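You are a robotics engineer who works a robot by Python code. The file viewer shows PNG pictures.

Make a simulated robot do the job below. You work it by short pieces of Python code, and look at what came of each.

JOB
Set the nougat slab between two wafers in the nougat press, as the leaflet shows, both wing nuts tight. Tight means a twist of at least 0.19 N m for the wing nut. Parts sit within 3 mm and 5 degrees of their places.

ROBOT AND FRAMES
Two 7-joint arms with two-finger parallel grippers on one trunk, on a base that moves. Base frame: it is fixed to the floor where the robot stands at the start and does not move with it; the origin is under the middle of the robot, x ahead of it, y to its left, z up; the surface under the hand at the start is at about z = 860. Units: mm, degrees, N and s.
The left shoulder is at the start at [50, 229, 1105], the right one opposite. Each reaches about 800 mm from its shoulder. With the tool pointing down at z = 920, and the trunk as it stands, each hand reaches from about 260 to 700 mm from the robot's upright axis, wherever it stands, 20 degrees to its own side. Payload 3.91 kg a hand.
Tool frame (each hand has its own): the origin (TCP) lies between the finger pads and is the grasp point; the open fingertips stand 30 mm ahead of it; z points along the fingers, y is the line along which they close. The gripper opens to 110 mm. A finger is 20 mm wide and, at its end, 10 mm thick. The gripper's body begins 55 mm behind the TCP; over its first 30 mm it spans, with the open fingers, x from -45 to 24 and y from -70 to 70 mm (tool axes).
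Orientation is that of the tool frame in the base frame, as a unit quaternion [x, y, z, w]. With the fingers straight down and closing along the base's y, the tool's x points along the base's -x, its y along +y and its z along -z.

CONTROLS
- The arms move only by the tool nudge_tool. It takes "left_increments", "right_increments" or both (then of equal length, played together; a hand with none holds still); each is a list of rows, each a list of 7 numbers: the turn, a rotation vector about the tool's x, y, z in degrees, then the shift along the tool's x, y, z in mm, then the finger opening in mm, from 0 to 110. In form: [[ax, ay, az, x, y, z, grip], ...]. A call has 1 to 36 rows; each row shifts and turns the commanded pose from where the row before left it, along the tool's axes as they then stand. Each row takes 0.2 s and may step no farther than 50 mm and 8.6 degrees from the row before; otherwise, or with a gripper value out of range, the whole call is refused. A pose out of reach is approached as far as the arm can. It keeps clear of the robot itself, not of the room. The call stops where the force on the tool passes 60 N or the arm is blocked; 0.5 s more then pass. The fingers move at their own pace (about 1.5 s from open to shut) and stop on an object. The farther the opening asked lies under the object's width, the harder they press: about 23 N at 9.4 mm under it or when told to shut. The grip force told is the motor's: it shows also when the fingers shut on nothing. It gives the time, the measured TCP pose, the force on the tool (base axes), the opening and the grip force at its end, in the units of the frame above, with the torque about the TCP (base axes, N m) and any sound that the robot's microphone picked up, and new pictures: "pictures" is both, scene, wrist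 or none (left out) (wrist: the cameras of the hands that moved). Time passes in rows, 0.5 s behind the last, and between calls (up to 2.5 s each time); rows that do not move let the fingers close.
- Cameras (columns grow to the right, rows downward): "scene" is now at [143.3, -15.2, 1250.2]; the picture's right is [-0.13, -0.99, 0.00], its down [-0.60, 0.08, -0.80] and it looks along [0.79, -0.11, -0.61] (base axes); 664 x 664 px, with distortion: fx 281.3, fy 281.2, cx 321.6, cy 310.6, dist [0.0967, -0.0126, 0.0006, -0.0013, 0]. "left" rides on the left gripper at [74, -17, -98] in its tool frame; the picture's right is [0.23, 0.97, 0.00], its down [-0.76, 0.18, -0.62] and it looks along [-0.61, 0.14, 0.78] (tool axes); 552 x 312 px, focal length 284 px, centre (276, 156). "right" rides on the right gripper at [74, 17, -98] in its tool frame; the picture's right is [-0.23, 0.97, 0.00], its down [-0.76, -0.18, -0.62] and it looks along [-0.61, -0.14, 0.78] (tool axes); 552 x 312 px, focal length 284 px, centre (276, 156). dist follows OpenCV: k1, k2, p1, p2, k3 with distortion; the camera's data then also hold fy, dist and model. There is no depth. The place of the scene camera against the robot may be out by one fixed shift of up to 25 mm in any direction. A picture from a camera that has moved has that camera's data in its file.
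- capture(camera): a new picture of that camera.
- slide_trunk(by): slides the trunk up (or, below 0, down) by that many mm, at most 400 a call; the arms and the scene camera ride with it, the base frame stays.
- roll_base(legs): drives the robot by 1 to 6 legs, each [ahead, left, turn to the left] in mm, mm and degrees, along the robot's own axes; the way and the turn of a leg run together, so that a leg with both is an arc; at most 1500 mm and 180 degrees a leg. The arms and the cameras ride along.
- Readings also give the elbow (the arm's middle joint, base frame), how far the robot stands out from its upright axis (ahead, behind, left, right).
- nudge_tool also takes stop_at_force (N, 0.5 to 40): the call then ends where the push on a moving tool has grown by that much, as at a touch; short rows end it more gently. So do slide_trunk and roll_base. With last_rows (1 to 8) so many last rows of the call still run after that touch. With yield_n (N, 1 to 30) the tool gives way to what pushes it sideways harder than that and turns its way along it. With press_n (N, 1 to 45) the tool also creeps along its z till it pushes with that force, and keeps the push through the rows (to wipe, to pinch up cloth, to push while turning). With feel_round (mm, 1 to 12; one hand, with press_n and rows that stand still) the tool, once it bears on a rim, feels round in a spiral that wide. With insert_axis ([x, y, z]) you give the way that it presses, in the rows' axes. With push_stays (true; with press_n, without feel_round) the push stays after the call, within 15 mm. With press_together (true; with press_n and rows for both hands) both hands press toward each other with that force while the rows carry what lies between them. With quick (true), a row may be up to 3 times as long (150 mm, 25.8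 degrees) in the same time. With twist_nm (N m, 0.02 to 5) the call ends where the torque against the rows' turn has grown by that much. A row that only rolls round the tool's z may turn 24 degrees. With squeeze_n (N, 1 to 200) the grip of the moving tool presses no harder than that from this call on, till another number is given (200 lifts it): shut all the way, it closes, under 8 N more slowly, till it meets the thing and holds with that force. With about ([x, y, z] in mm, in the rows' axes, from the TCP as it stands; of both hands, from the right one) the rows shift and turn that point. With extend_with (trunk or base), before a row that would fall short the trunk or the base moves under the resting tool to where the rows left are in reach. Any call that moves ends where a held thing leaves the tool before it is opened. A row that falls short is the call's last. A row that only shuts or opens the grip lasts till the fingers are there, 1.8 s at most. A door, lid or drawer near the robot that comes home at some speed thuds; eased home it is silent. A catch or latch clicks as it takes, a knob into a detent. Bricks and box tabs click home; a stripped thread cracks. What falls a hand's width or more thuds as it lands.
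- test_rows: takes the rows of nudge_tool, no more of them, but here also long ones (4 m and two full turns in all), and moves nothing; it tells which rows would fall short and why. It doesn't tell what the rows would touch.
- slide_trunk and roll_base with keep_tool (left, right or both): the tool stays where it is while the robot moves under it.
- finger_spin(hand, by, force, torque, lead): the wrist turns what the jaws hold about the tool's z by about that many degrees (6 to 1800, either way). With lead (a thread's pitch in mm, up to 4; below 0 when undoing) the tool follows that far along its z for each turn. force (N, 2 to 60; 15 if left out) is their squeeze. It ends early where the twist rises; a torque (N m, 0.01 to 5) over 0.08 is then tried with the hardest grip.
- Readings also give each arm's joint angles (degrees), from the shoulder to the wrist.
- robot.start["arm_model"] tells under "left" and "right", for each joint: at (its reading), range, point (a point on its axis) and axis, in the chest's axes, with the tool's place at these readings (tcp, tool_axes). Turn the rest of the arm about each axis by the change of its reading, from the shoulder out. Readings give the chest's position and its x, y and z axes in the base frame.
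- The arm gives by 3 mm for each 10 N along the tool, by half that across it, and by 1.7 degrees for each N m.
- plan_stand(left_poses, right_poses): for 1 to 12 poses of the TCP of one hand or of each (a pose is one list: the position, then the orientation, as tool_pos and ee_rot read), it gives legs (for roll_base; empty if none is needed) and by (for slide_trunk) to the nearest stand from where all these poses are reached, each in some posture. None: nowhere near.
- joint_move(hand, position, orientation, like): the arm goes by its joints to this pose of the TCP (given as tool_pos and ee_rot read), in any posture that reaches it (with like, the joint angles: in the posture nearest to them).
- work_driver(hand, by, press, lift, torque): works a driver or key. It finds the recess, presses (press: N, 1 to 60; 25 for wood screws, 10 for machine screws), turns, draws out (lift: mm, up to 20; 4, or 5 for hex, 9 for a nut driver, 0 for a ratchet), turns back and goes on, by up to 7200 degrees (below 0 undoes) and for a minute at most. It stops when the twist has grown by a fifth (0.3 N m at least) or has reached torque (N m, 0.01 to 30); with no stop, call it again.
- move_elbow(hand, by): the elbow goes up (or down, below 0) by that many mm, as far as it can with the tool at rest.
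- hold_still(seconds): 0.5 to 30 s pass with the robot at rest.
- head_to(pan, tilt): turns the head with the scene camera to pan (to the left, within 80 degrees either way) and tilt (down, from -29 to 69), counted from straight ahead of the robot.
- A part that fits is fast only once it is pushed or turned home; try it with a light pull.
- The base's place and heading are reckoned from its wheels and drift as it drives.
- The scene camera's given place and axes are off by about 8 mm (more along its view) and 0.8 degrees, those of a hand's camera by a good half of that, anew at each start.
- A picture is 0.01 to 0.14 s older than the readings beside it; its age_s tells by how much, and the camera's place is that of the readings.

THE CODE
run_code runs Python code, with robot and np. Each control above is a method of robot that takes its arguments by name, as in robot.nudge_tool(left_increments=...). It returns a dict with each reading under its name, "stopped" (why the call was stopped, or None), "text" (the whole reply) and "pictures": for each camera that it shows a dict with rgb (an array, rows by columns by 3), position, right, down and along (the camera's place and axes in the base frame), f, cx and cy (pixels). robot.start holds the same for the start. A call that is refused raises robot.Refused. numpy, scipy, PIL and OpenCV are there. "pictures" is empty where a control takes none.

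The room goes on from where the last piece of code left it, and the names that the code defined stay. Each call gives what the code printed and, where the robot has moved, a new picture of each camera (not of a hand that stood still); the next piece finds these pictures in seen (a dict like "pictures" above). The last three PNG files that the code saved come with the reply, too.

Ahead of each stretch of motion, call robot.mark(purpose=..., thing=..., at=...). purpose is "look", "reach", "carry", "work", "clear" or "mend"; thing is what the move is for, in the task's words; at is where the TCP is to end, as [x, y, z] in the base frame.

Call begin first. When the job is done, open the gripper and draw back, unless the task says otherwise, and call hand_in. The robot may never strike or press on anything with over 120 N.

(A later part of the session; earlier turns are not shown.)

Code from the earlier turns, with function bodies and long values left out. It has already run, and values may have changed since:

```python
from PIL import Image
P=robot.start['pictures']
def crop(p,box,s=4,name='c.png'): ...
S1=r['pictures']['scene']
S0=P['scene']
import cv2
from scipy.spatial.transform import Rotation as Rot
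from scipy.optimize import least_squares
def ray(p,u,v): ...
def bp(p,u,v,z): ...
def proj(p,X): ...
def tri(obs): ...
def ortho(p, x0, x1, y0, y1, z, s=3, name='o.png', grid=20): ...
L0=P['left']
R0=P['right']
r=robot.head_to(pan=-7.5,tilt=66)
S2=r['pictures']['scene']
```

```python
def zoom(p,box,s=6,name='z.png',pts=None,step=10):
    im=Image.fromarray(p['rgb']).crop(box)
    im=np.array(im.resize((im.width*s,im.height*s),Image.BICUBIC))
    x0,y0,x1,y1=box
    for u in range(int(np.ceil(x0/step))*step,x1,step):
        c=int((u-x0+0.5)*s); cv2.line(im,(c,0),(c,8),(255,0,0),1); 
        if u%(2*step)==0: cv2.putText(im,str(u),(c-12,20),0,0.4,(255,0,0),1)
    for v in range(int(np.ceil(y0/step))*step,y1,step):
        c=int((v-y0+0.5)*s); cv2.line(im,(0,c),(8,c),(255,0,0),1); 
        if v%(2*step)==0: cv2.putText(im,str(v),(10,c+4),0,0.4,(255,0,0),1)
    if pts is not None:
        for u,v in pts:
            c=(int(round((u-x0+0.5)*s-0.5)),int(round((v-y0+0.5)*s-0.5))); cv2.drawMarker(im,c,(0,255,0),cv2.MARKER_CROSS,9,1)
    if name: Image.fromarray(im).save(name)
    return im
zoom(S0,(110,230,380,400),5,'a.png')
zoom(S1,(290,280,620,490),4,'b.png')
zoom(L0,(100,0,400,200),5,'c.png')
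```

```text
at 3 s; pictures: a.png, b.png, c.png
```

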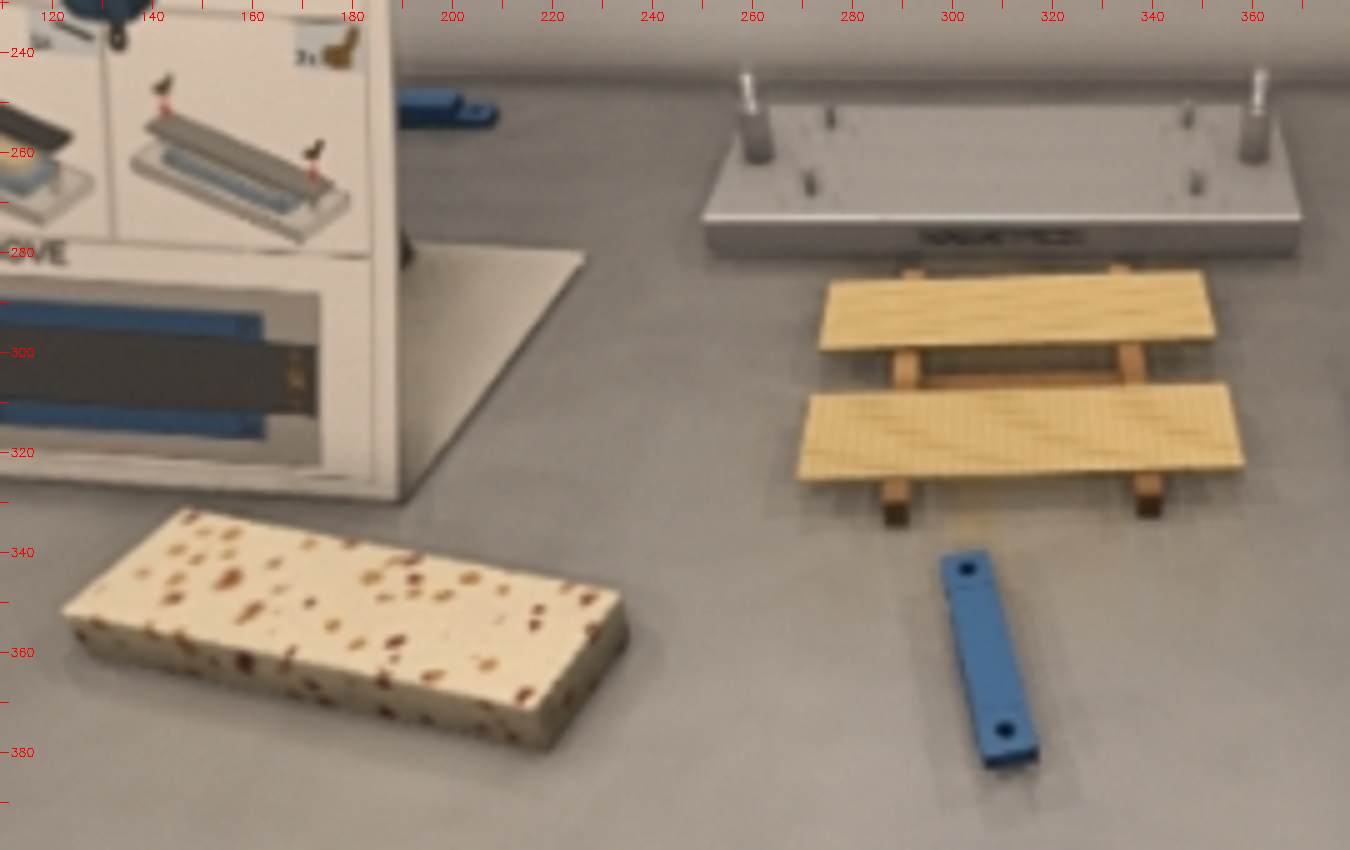

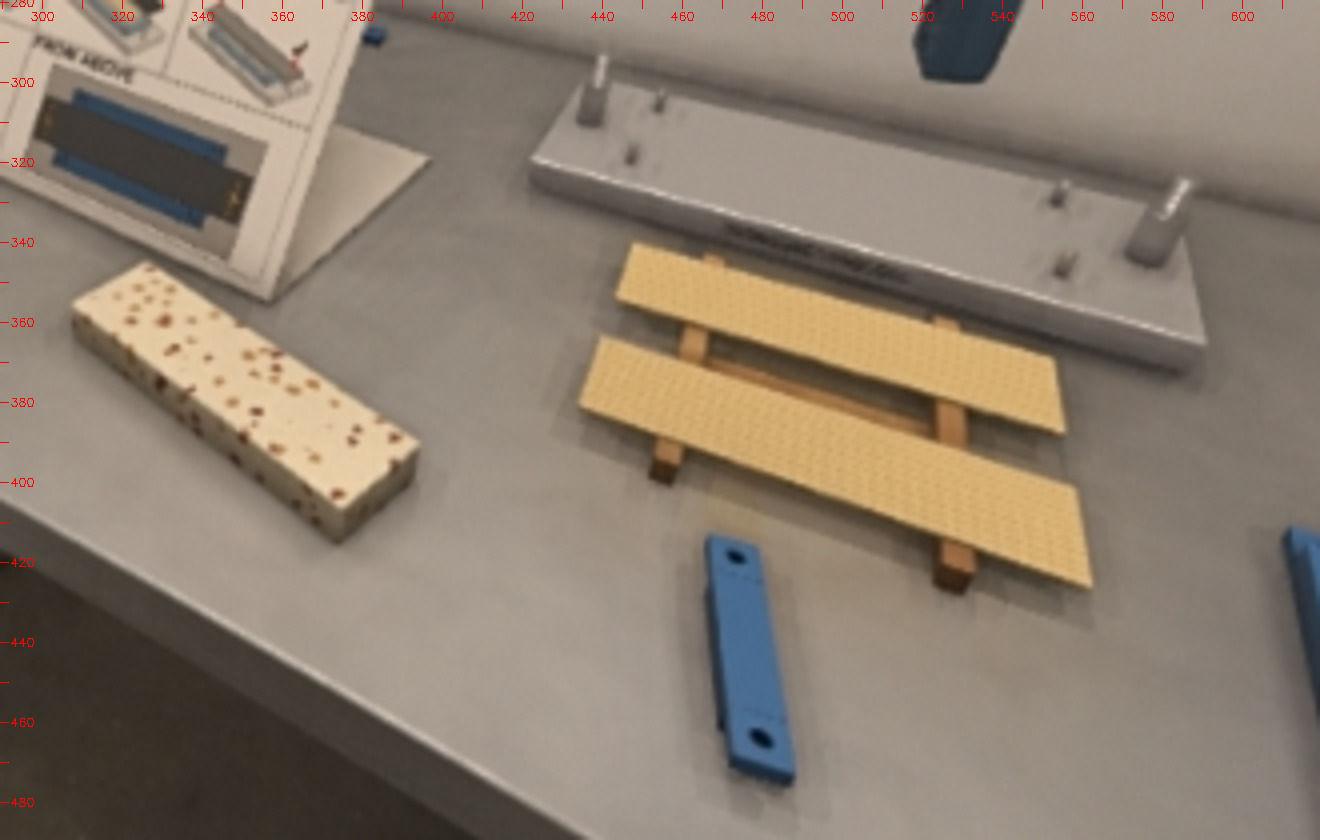

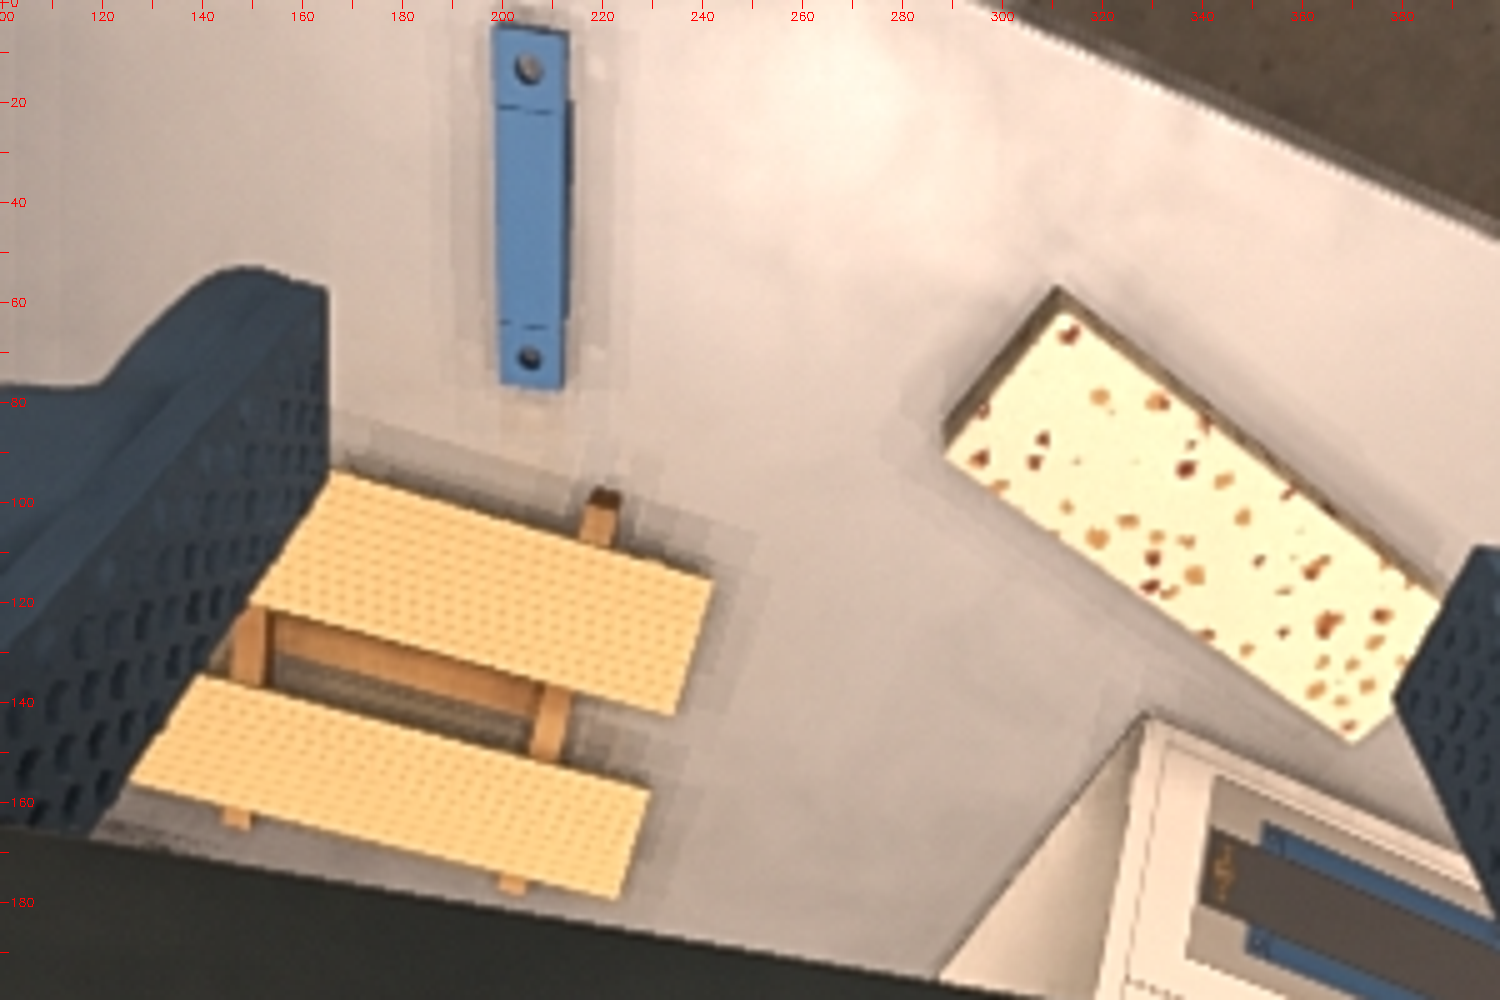

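```python
zoom(S0,(360,230,560,400),6,'a.png')
zoom(R0,(230,0,552,200),4,'b.png')
zoom(S2,(210,0,600,165),4,'c.png')
```

```text
at 3 s; pictures: a.png, b.png, c.png
```

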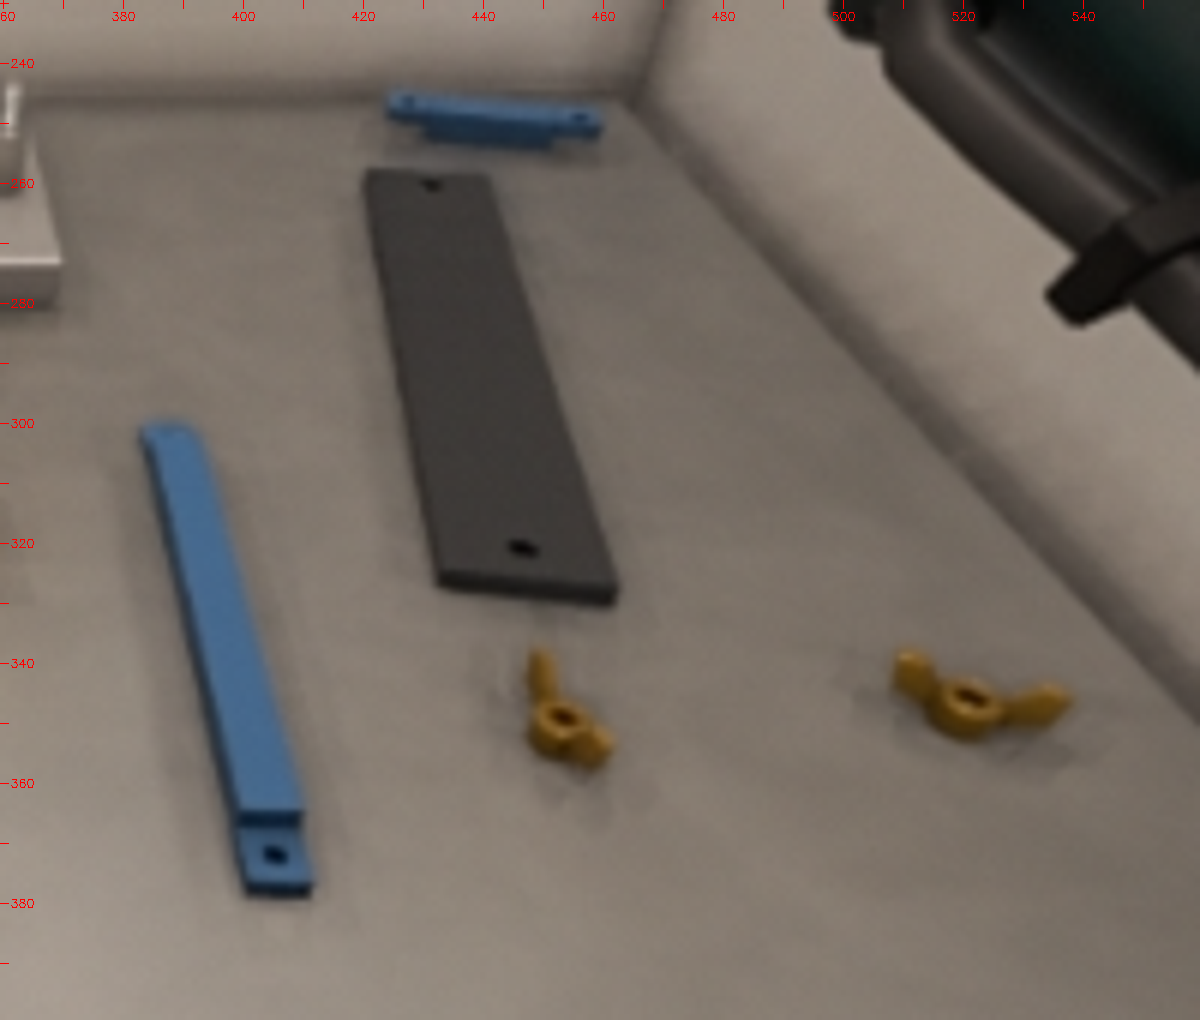

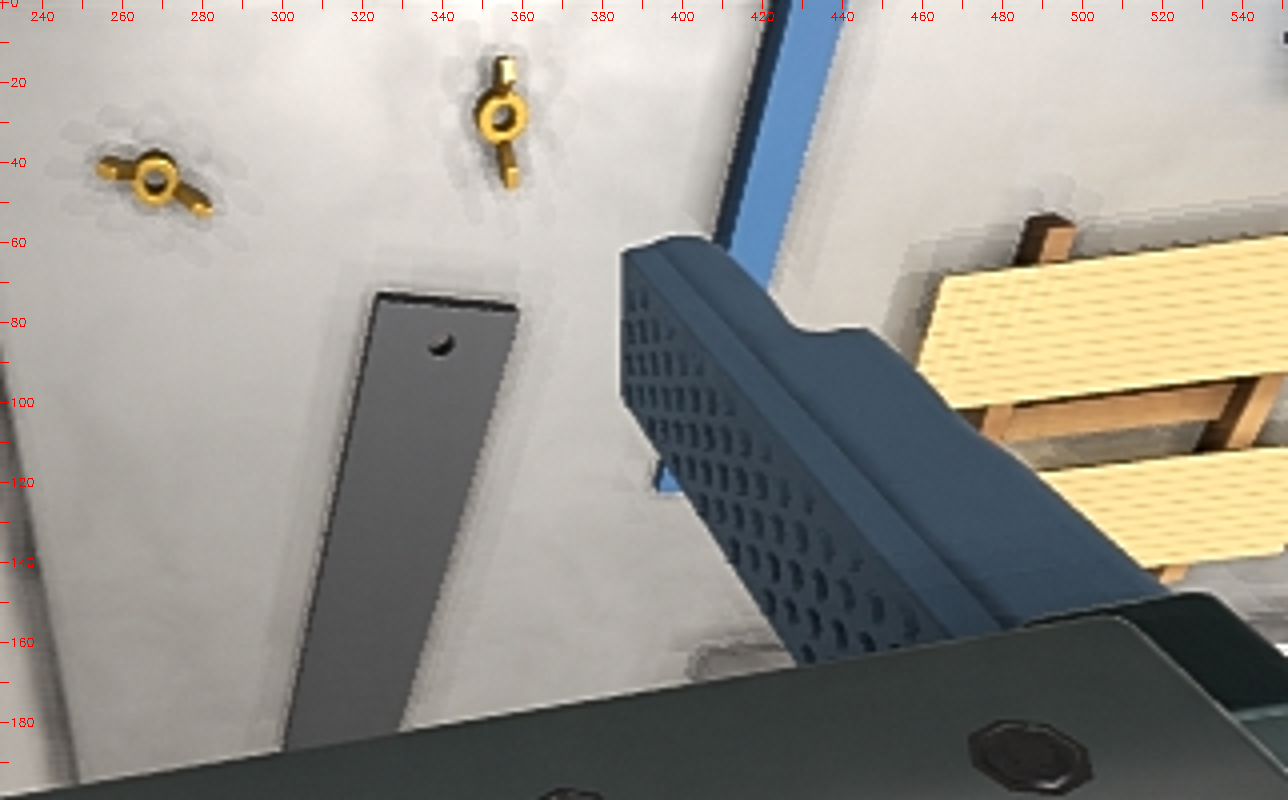

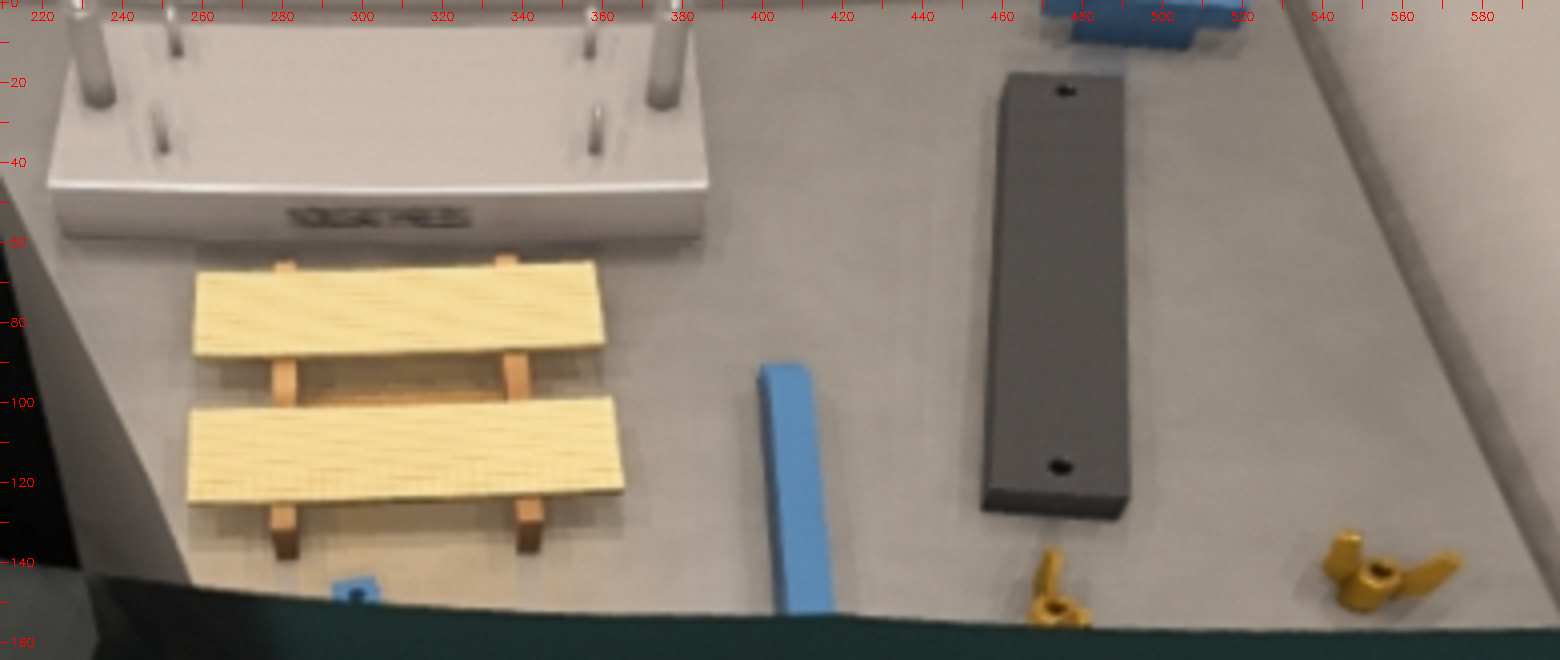

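```python
np.set_printoptions(precision=2,suppress=True,linewidth=160)
IM={'S0':(S0,'scene'),'S1':(S1,'scene'),'S2':(S2,'scene'),'L0':(L0,'left'),'R0':(R0,'right')}
OBS=[]
def add(im,x0,y0,s,d,w=1.0):
    for k,(X,Y) in d.items(): OBS.append((im,k,x0+X/s-0.5,y0+Y/s-0.5,w))
add('S0',110,230,5,dict(sb1f=(967,568),sb1n=(1005,730),w1NL=(797,480),w1NR=(1244,466),w1FR=(1227,383),w1FL=(810,395),w2NL=(820,351),w2NR=(1216,338),w2FR=(1201,270),w2FL=(830,282),nNR=(539,710),nFR=(621,593),nFL=(185,507),nNL=(62,611),nNRb=(548,752),lfc=(402,502),lfb=(586,254),pNL=(704,218),pNR=(1301,218),stL=(746,72),stR=(1260,70)))
add('S1',290,280,4,dict(sb1f=(736,556),sb1n=(761,738),w1NL=(579,404),w1NR=(1092,588),w1FR=(1076,488),w1FL=(601,336),w2NL=(615,298),w2NR=(1066,435),w2FR=(1055,357),w2FL=(633,242),nNR=(343,511),nFR=(419,443),nFL=(146,261),nNL=(72,305),nNRb=(337,544),lfc=(270,301),lfb=(431,159),pNL=(531,160),pNR=(1206,344),stL=(603,56),stR=(1185,180)))
add('L0',100,0,5,dict(sb1n=(528,69),sb1f=(529,357),w1NL=(713,580),w1FL=(675,716),w2NL=(650,792),w2FL=(618,900),nNR=(1066,313),nFR=(944,457),nFL=(1353,745),nNRb=(1057,285),lfc=(1148,711)))
add('S0',360,230,6,dict(lidn=(523,548),lidf=(432,185),lidNL=(437,570),lidNR=(618,580),nut1=(564,716),nut2=(969,697)))
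add('R0',230,0,4,dict(nut1=(503,117),nut2=(156,181),lidn=(441,344),lidNL=(518,312),lidNR=(377,301),w1NR=(944,277)))
add('S2',210,0,4,dict(w1NL=(187,502),w1NR=(624,490),w1FR=(611,397),w1FL=(190,410),w2NL=(193,356),w2NR=(605,346),w2FR=(595,261),w2FL=(197,272),sb1f=(357,595),lidn=(1060,466),lidf=(1066,91),nut1=(1056,608),nut2=(1381,570),pNL=(49,185),pNR=(708,186)))
CAL={'scene':np.zeros(9),'left':np.zeros(6),'right':np.zeros(6)}
def corr(p,cam,cal=None):
    c=(cal or CAL)[cam]
    A=np.stack([p['right'],p['down'],p['along']],1)
    U,_,Vt=np.linalg.svd(A);A=U@Vt
    q=dict(p); pos=np.array(p['position'],float)+A@c[:3]
    if cam=='scene': pos=pos+c[6:9]
    B=A@Rot.from_rotvec(np.radians(c[3:6])).as_matrix()
    q['position']=pos;q['right'],q['down'],q['along']=B.T
    return q
def ba(extra=None,verbose=True):
    names=sorted({o[1] for o in OBS})
    X0=[]
    for n in names:
        ob=[(corr(*IM[o[0]]),o[2],o[3]) for o in OBS if o[1]==n]
        X0.append(PT[n] if n in PT else bp(*ob[0],880))
    x0=np.concatenate([CAL['scene'],CAL['left'],CAL['right'],np.ravel(X0)])
    idx={n:i for i,n in enumerate(names)}
    by={}
    for o in OBS: by.setdefault(o[0],[]).append(o)
    def un(x): return {'scene':x[:9],'left':x[9:15],'right':x[15:21]},x[21:].reshape(-1,3)
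    def f(x):
        cal,X=un(x);res=[]
        for im,ol in by.items():
            q=corr(*IM[im],cal)
            uv=proj(q,X[[idx[o[1]] for o in ol]])
            res.append(((uv-np.array([o[2:4] for o in ol]))*np.array([o[4] for o in ol])[:,None]/0.4).ravel())
        res.append(cal['scene']/np.array([4,4,7,.5,.5,.5,12,12,12]))
        for h in('left','right'):res.append(cal[h]/np.array([2.5,2.5,4,.3,.3,.3]))
        if extra: res.append(np.array(extra({n:X[i] for n,i in idx.items()})))
        return np.concatenate(res)
    s=least_squares(f,x0,loss='soft_l1',f_scale=2)
    cal,X=un(s.x);CAL.update(cal);PT.update({n:X[i] for n,i in idx.items()})
    if verbose:
        print(CAL)
        for im,ol in by.items():
            q=corr(*IM[im]);e=proj(q,X[[idx[o[1]] for o in ol]])-np.array([o[2:4] for o in ol])
            print(im,'rms',np.sqrt((e**2).mean()).round(2),[(o[1],ee.round(1)) for o,ee in zip(ol,e) if np.abs(ee).max()>0.9])
PT={}
def ex(X):
    w=[X[k][2] for k in X if k[0]=='w']; n=[X[k][2] for k in ('nNR','nFR','nFL','nNL')]
    return list((np.array(w)-np.mean(w))/0.3)+list((np.array(n)-np.mean(n))/0.3)+[(X['lfc'][2]-860)/2,(X['nNRb'][2]-X['lfc'][2])/1,(X['lfb'][2]-X['lfc'][2]-1)/1,(X['pNL'][2]-X['pNR'][2])/.3,(X['stL'][2]-X['stR'][2])/.5,(X['sb1f'][2]-X['sb1n'][2])/.3,(X['lidf'][2]-X['lidn'][2])/.3,(X['nut1'][2]-X['nut2'][2])/.3]
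ba(ex)
for k in PT: print(k,PT[k])
```

```text
{'scene': array([  0.43,  -2.78,   1.5 ,   0.04,  -0.28,   0.38,  -6.65,   2.07, -17.22]), 'left': array([-0.87, -0.14,  2.05, -0.16, -0.02,  0.02]), 'right': array([ 0.58,  0.69, -4.53, -0.07,  0.12, -0.12])}
S0 rms 0.2 []
S1 rms 0.19 []
L0 rms 0.22 []
R0 rms 0.18 []
S2 rms 0.13 []
lfb [787.52 144.63 860.86]
lfc [603.56 191.95 859.79]
lidNL [ 544.64 -289.55  864.05]
lidNR [ 526.99 -340.89  868.03]
lidf [ 800.78 -403.12  867.68]
lidn [ 548.83 -319.67  867.68]
nFL [588.57 258.07 878.3 ]
nFR [517.72  95.07 878.31]
nNL [538.31 278.34 878.3 ]
nNR [468.04 115.59 878.23]
nNRb [467.09 115.87 859.17]
nut1 [ 471.33 -292.43  868.82]
nut2 [ 465.43 -410.86  868.87]
pNL [782.36  83.87 878.86]
pNR [ 740.22 -213.68  878.88]
sb1f [517.31 -27.16 873.49]
sb1n [441.31 -33.41 873.46]
stL [843.05  58.38 928.44]
stR [ 806.48 -204.69  928.45]
w1FL [633.07  30.78 873.5 ]
w1FR [ 616.27 -147.17  873.52]
w1NL [577.59  35.35 873.52]
w1NR [ 560.54 -141.51  873.47]
w2FL [723.81  22.04 873.52]
w2FR [ 707.66 -156.19  873.5 ]
w2NL [667.66  27.03 873.46]
w2NR [ 649.86 -150.17  873.49]
at 3 s; pictures: none, as the robot has not moved
```

```python
c0,c1,c2=corr(S0,'scene'),corr(S1,'scene'),corr(S2,'scene')
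def z2(x0,y0,s,X,Y): return (x0+X/s-0.5,y0+Y/s-0.5)
TR,e=tri([(c0,*z2(0,140,5,926,132)),(c1,*z2(230,190,7,1225,192))]);print('leaflet TR',TR,e)
BL=bp(c1,*z2(230,190,7,50,765),860);print('BL',BL)
# plane via lfc, BL, TR
n=np.cross(BL-PT['lfc'],TR-PT['lfc']);n/=np.linalg.norm(n);print(n)
o,d=ray(c1,*z2(230,190,7,252,57));TL=o+d*((PT['lfc']-o)@n)/(d@n);print('TL',TL)
# alternative: TR from perpendicularity
ev=(BL-PT['lfc']);ev/=np.linalg.norm(ev)
for c,uv in((c0,z2(0,140,5,926,132)),(c1,z2(230,190,7,1225,192))):
    o,d=ray(c,*uv);print('TR alt',o+d*((PT['lfc']-o)@ev)/(d@ev))
o,d=ray(c1,*z2(230,190,7,252,57));print('TL alt',o+d*((BL-o)@ev)/(d@ev))
print('lb2 hole',bp(c0,*z2(110,230,5,478,110),867),'lb2 step top',bp(c0,*z2(110,230,5,462,100),874), 'bottom front',bp(c0,*z2(110,230,5,497,125),860),bp(c0,*z2(110,230,5,400,129),860))
print('sb2',bp(c0,*z2(360,230,6,408,101),873.5),bp(c0,*z2(360,230,6,580,118),873.5))
print('lb1 near hole',bp(c0,*z2(360,230,6,275,854),867),'top near',bp(c0,*z2(360,230,6,240,808),873.5),bp(c0,*z2(360,230,6,304,808),873.5))
for nm,c,uv in[('back wall',c0,(220,247)),('back wall',c0,(400,246)),('corner',c0,(464,246)),('right wall',c0,(555,345)),('table FR',c0,(628,423)),('front',c0,(320,412)),('front',c0,(50,417)),('table FL',c1,(146,327)),('left back',c1,(238,287))]:
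    print(nm,bp(c,*uv,860))
for nm,XY in dict(NL=(811,195),FL=(831,128),FR=(1187,127),NR=(1196,194)).items(): print('pin',nm,bp(c0,*z2(110,230,5,*XY),879))
print('press far',bp(c0,*z2(110,230,5,745,104),879),bp(c0,*z2(110,230,5,1278,104),879))
ortho(c0,300,1050,-550,400,873,s=1.5,name='a.png',grid=50)
```

```text
leaflet TR [ 752.11  156.14 1123.42] [array([-0.  , -0.07]), array([-0.02,  0.05])]
BL [709.32 605.79 860.  ]
[ 0.84 -0.21 -0.5 ]
TL [ 857.63  569.6  1123.39]
TR alt [ 747.78  154.97 1124.1 ]
TR alt [ 746.75  155.23 1124.62]
TL alt [ 855.73  568.24 1123.72]
lb2 hole [951.45 224.1  867.  ] lb2 step top [950.61 230.87 874.  ] bottom front [945.09 214.32 860.  ] [946.1  267.42 860.  ]
sb2 [ 875.88 -424.04  873.5 ] [ 843.28 -493.36  873.5 ]
lb1 near hole [ 432.9 -190.2  867. ] top near [ 444.65 -183.63  873.5 ] [ 442.41 -201.1   873.5 ]
back wall [994.11 190.21 860.  ]
back wall [ 920.42 -359.68  860.  ]
corner [ 885.82 -543.87  860.  ]
right wall [ 467.24 -477.52  860.  ]
table FR [ 320.87 -452.47  860.  ]
front [382.72 -41.05 860.  ]
front [438.13 333.88 860.  ]
table FL [497.71 705.44 860.  ]
left back [777.33 656.43 860.  ]
pin NL [800.73  30.92 879.  ]
pin FL [877.06  20.15 879.  ]
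pin FR [ 849.25 -177.6   879.  ]
pin NR [ 772.94 -166.62  879.  ]
press far [914.59  68.8  879.  ] [ 869.79 -235.05  879.  ]
at 3 s; pictures: a.png
```

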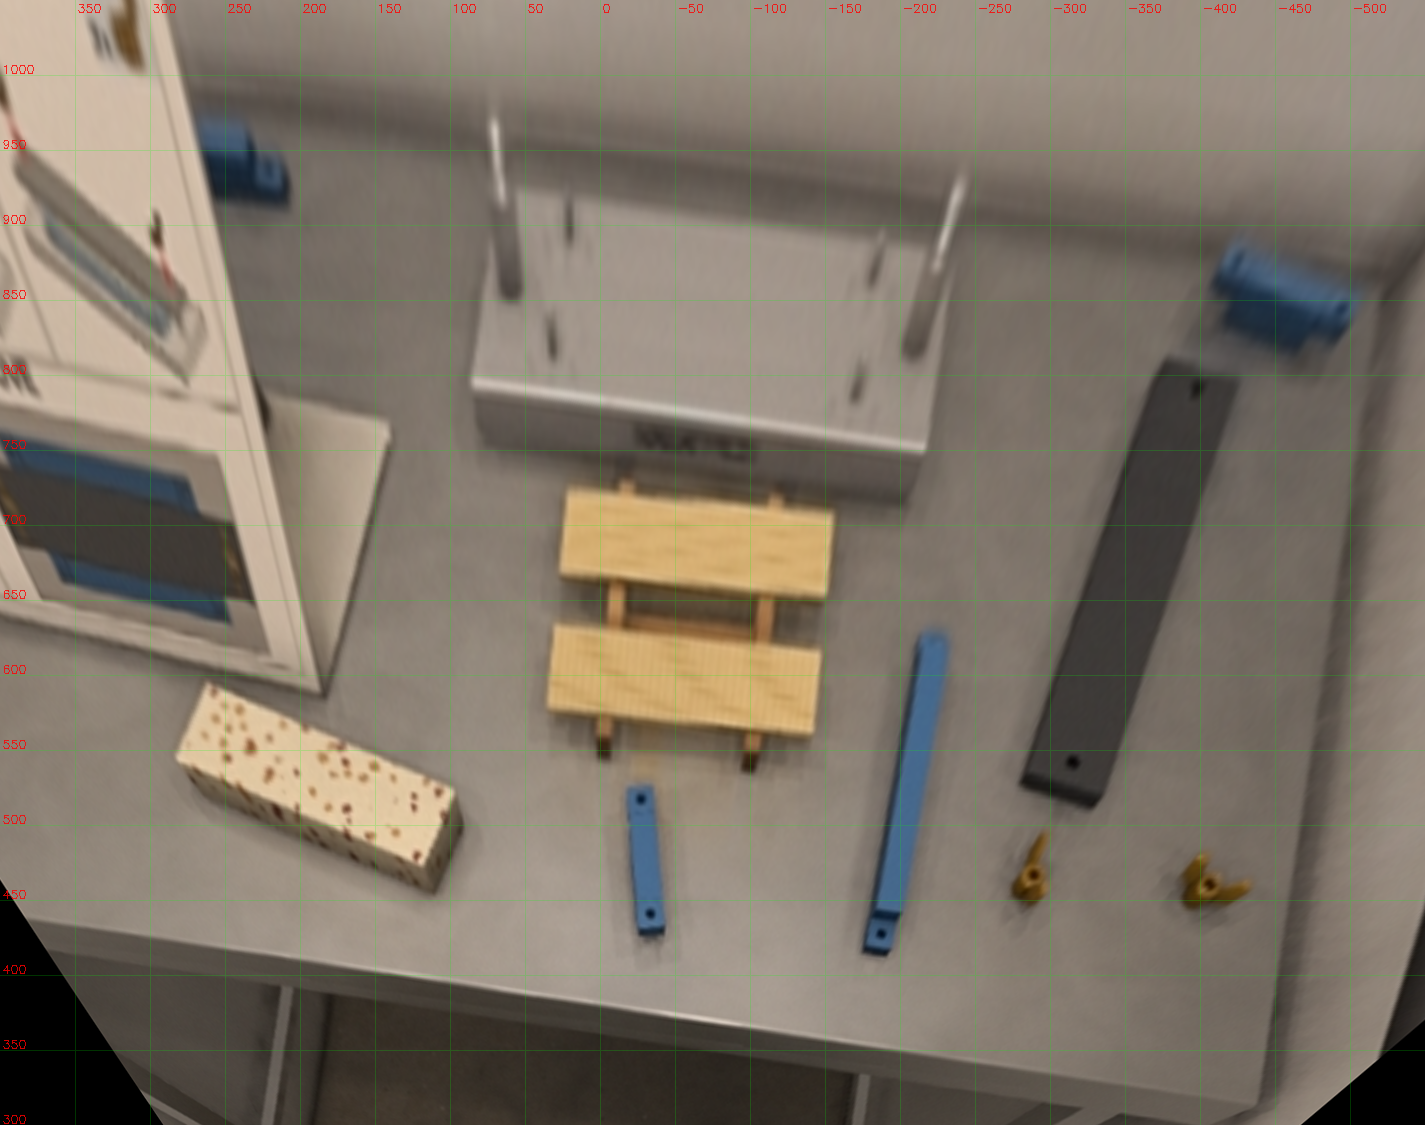

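```python
TH=np.radians(-8.5)
RT=Rot.from_rotvec([0,0,TH]).as_matrix()
def uv(X): return RT.T@np.array(X,float)
def xy(U): return RT@np.array(U,float)
def Rdown(yaw):  # yaw 0: tool x = -X, tool y=+Y
    return Rot.from_rotvec([0,0,np.radians(yaw)])*Rot.from_quat([0,1,0,0])
def pose(p,R): return [float(a) for a in p]+[float(a) for a in R.as_quat()]
for u in (800,850,900,950,1000,1050,1100,1200):
    r=robot.plan_stand(left_poses=[pose(xy([u,200,1000]),Rdown(-8.5))],right_poses=[pose(xy([u,-150,1000]),Rdown(-8.5))])
    print(u,r if r is None else {k:v for k,v in r.items() if k!='pictures'})
zoom(S0,(380,400,664,664),4,'a.png')
zoom(S1,(100,100,420,600),2,'b.png')
zoom(S0,(400,170,560,290),7,'c.png')
```

```text
800 {'stopped': None, 'text': 'legs: [[225.0, -75.0, 0.0]]\nby: 100.0', 'legs': [[225.0, -75.0, 0.0]], 'by': 100.0}
850 {'stopped': None, 'text': 'legs: None\nby: None', 'legs': None, 'by': None}
900 {'stopped': None, 'text': 'legs: None\nby: None', 'legs': None, 'by': None}
950 {'stopped': None, 'text': 'legs: None\nby: None', 'legs': None, 'by': None}
1000 {'stopped': None, 'text': 'legs: None\nby: None', 'legs': None, 'by': None}
1050 {'stopped': None, 'text': 'legs: None\nby: None', 'legs': None, 'by': None}
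1100 {'stopped': None, 'text': 'legs: None\nby: None', 'legs': None, 'by': None}
1200 {'stopped': None, 'text': 'legs: None\nby: None', 'legs': None, 'by': None}
at 3 s; pictures: scene, a.png, b.png, c.png
```

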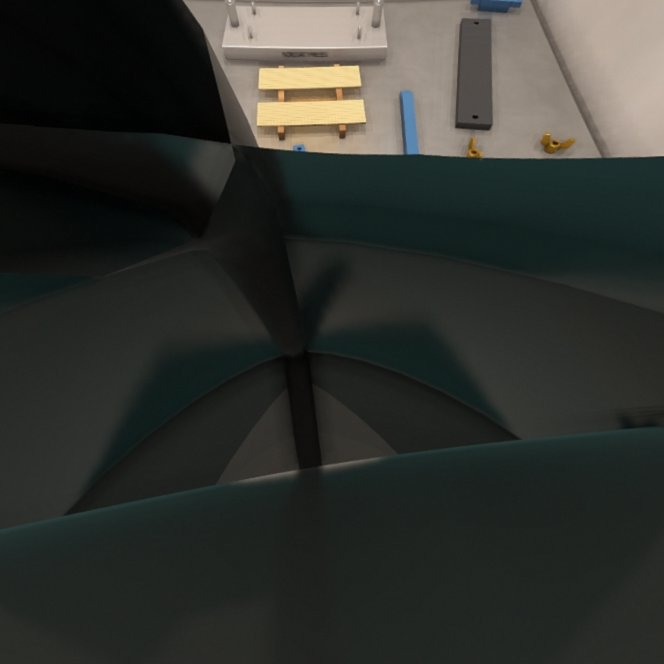

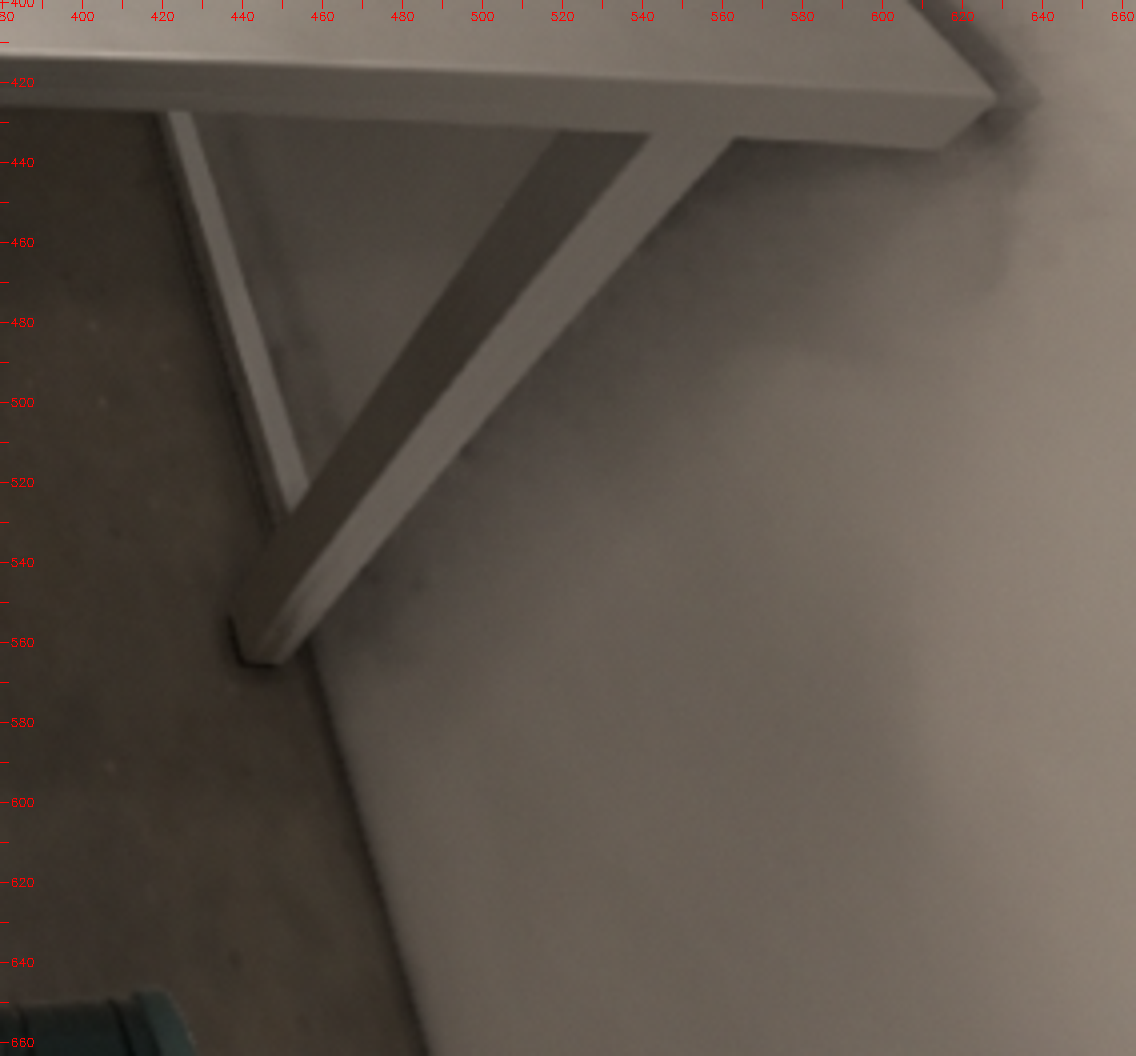

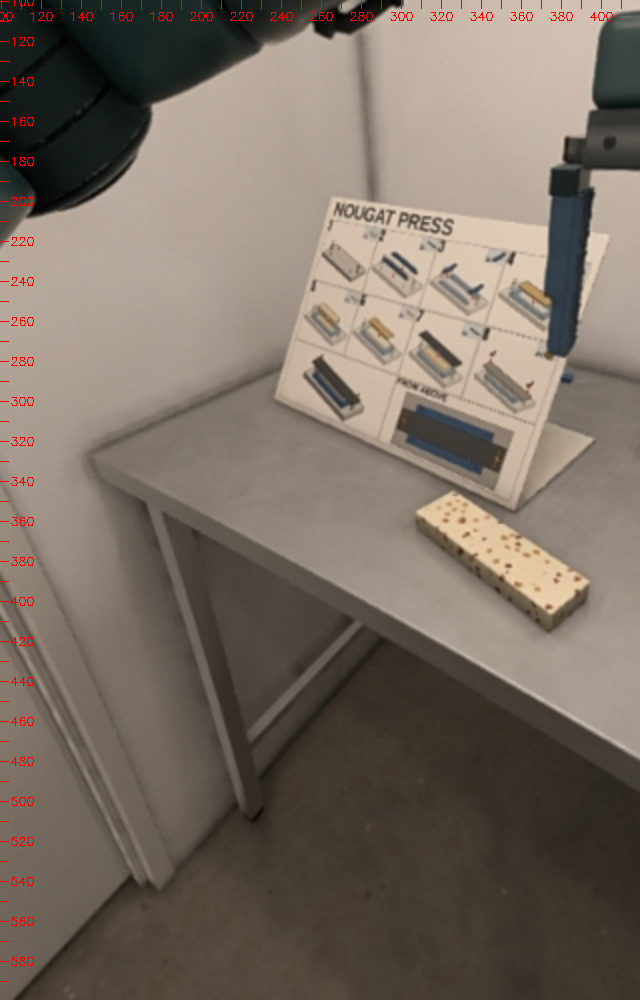

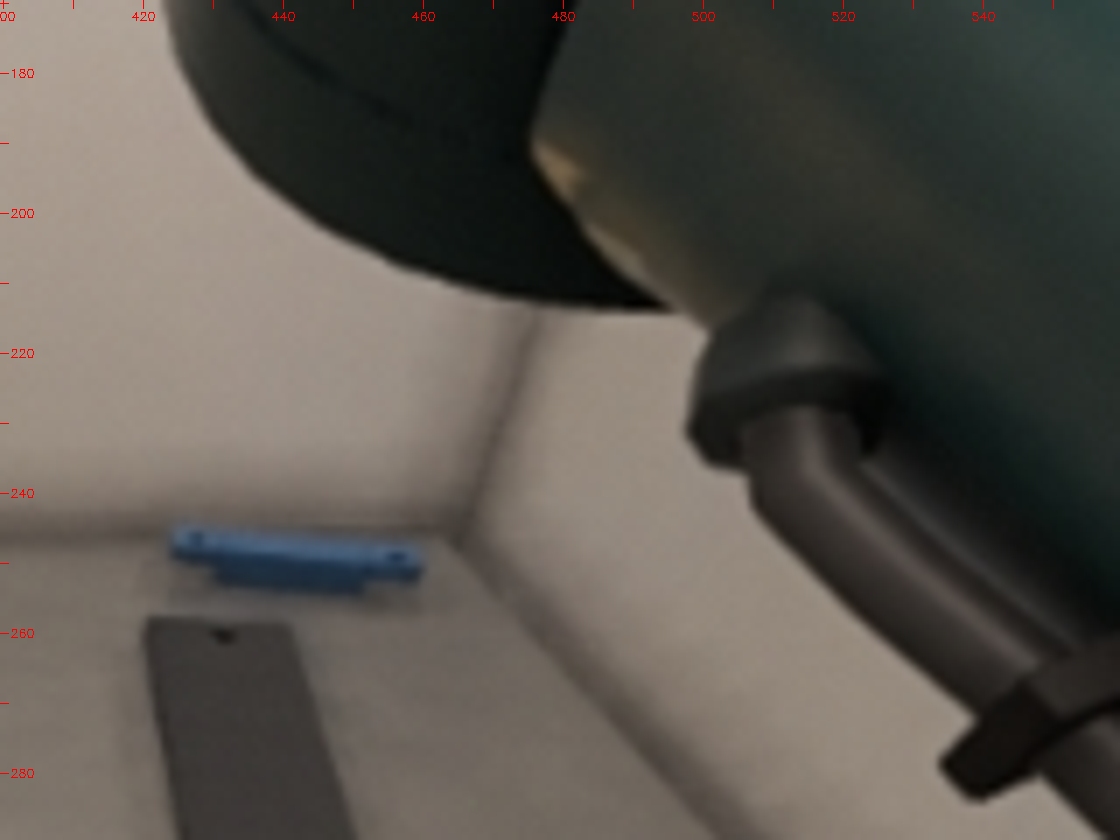

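```python
for a in[(310,670),(370,870),(428,1050)]: print('rwall',uv(bp(c0,*z2(380,400,4,*a),0)))
print('leg',uv(bp(c0,*z2(380,400,4,240,665),0)),uv(bp(c0,*z2(380,400,4,282,665),0)))
for a in[(200,858),(380,640)]: print('lwall',uv(bp(c1,*z2(100,100,2,*a),0)))
for a in[(530,330),(490,450)]:
    o,d=ray(c0,*z2(400,170,7,*a));o=uv(o);d=uv(d)
    for v in(-405,-415,-425):print('corner',o+d*(v-o[1])/d[1])
o,d=ray(c1,*z2(100,100,2,368,130));o=uv(o);d=uv(d)
for v in(780,790,800):print('lcorner',o+d*(v-o[1])/d[1])
print('table BR',uv(bp(c0,*z2(400,170,7,445,537),860)))
for z in(100,200,300): print('wheel',bp(c0,*z2(380,400,4,60,1003),z),bp(c0,*z2(380,400,4,165,995),z))
import time
for hand,U in[('left',[800,200,900]),('left',[850,200,900]),('left',[900,200,900]),('left',[950,200,900]),('left',[1000,200,900]),('left',[895,461,895]),('right',[918,-327,895]),('right',[850,0,900]),('right',[900,0,900]),('right',[950,0,900])]:
    t=time.time()
    r=robot.plan_stand(**{hand+'_poses':[pose(xy(U),Rdown(-8.5))]})
    print(hand,U,r['legs'],r['by'],round(time.time()-t,1))
```

```text
rwall [ 420.62 -409.81    0.  ]
rwall [ 320.3  -411.08    0.  ]
rwall [ 245.8  -414.69    0.  ]
leg [ 420.89 -355.85    0.  ] [ 422.42 -388.94    0.  ]
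lwall [336.98 768.13   0.  ]
lwall [879.31 788.28   0.  ]
corner [ 946.28 -405.    950.68]
corner [ 965.86 -415.    943.79]
corner [ 985.44 -425.    936.9 ]
corner [ 945.19 -405.    902.36]
corner [ 964.75 -415.    894.3 ]
corner [ 984.3  -425.    886.24]
lcorner [ 959.98  780.   1194.32]
lcorner [ 971.79  790.   1193.54]
lcorner [ 983.6   800.   1192.75]
table BR [ 955.1  -403.79  860.  ]
wheel [ 218.31 -198.11  100.  ] [ 213.75 -263.64  100.  ]
wheel [ 211.35 -181.87  200.  ] [ 207.2  -241.62  200.  ]
wheel [ 204.4  -165.64  300.  ] [ 200.65 -219.61  300.  ]
left [800, 200, 900] [[225.0, -75.0, 0.0], [0.0, 0.0, -15.0]] 0.0 0.6
left [850, 200, 900] [[225.0, 0.0, 0.0], [0.0, 0.0, -30.0]] 0.0 0.7
left [900, 200, 900] [[225.0, 150.0, 0.0], [0.0, 0.0, -90.0]] 0.0 0.6
left [950, 200, 900] [[225.0, 150.0, 0.0], [0.0, 0.0, -90.0]] 0.0 0.6
left [1000, 200, 900] [[225.0, 150.0, 0.0], [0.0, 0.0, -90.0]] 0.0 0.6
left [895, 461, 895] [[225.0, 300.0, 0.0], [0.0, 0.0, -60.0]] 0.0 0.7
right [918, -327, 895] [[150.0, -75.0, 0.0], [0.0, 0.0, 60.0]] 0.0 0.6
right [850, 0, 900] [[225.0, 75.0, 0.0], [0.0, 0.0, 15.0]] 0.0 0.6
right [900, 0, 900] [[150.0, -75.0, 0.0], [0.0, 0.0, 60.0]] 0.0 0.6
right [950, 0, 900] [[150.0, -75.0, 0.0], [0.0, 0.0, 60.0]] 0.0 0.6
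at 3 s; pictures: scene
```

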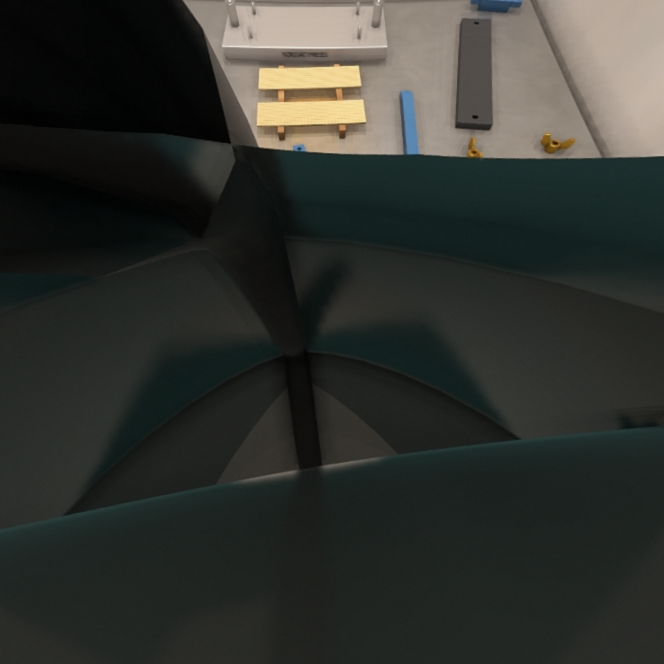

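```python
AM=robot.start['arm_model']
def fk(hand,q,chest=(np.zeros(3),np.eye(3))):
    m=AM[hand];R=np.eye(3);t=np.zeros(3);pts=[];axs=[]
    for i in range(7):
        a=np.array(m['axis'][i]);a=a/np.linalg.norm(a);p=np.array(m['point'][i])
        pts.append(R@p+t);axs.append(R@a)
        Ri=cv2.Rodrigues(a*np.radians(q[i]-m['at'][i]))[0]
        t=R@(p-Ri@p)+t;R=R@Ri
    T=np.array(m['tool_axes']).T
    c,C=chest
    return C@(R@np.array(m['tcp'])+t)+c,C@R@T,np.array(pts)@C.T+c,np.array(axs)@C.T
def chest_at(u,v,hrel,z):
    return xy([u,v,z]),Rot.from_rotvec([0,0,TH+np.radians(hrel)]).as_matrix()
def ik(hand,p,R,chest,q0,elb=None,wq=0.02):
    Rm=R.as_matrix();rg=np.array(AM[hand]['range']);q0=np.clip(np.array(q0,float),rg[:,0]+1.1,rg[:,1]-1.1)
    def f(q):
        P_,R_,pts,_=fk(hand,q,chest)
        r=[P_-p,np.degrees(cv2.Rodrigues(Rm.T@R_)[0].ravel())*3,wq*(q-q0)]
        if elb is not None: r.append(0.01*(pts[3]-elb))
        return np.concatenate(r)
    s=least_squares(f,q0,bounds=(rg[:,0]+1,rg[:,1]-1))
    return s.x,np.linalg.norm(s.fun[:6])
last=robot.start
def cur(hand,r=None):
    r=r or last
    return np.array(r[hand+'_tool_pos'],float),Rot.from_quat(r[hand+'_ee_rot'])
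def rows_from(p,R,poses):
    rows=[]
    for (p2,R2,g) in poses:
        rows.append([float(a) for a in np.degrees((R.inv()*R2).as_rotvec())]+[float(a) for a in R.inv().apply(np.array(p2)-p)]+[float(g)])
        p,R=np.array(p2),R2
    return rows
p,R=cur('left')
r=robot.test_rows(left_increments=rows_from(p,R,[(p+[50,50,-100],Rdown(30),110)]))
print({k:v for k,v in r.items() if k!='pictures'})
r=robot.test_rows(left_increments=rows_from(p,R,[(p+[450,50,-100],Rdown(30),110)]))
print({k:v for k,v in r.items() if k!='pictures'})
for hand,U in[('left',[1020,200,900]),('left',[1040,200,900]),('left',[1060,300,900]),('left',[1080,300,900]),('right',[1000,100,900]),('right',[1020,100,900]),('right',[1040,200,900]),('right',[1060,200,900])]:
    r=robot.plan_stand(**{hand+'_poses':[pose(xy(U),Rdown(-8.5))]})
    print(hand,U,r['legs'],r['by'],r['legs'] and uv([r['legs'][0][0]+3,r['legs'][0][1]+3,0]))
```

```text
{'stopped': None, 'text': 'every row is in reach', 'every row is in reach': ''}
{'stopped': None, 'text': 'left hand would fall short: row 1 (row 1: the arm is stretched; short by 270.0 mm and 17.0 degrees; no clear posture reaches the last pose from here; it does with the base 300.0 mm ahead and 0.0 to the left; with extend_with the robot looks for a place from which the rows are in reach)', 'left hand would fall short': 'row 1 (row 1: the arm is stretched; short by 270.0 mm and 17.0 degrees; no clear posture reaches the last pose from here; it does with the base 300.0 mm ahead and 0.0 to the left; with extend_with the robot looks for a place from which the rows are in reach)'}
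left [1020, 200, 900] None None None
left [1040, 200, 900] None None None
left [1060, 300, 900] None None None
left [1080, 300, 900] None None None
right [1000, 100, 900] None None None
right [1020, 100, 900] None None None
right [1040, 200, 900] None None None
right [1060, 200, 900] None None None
at 3 s; pictures: scene
```

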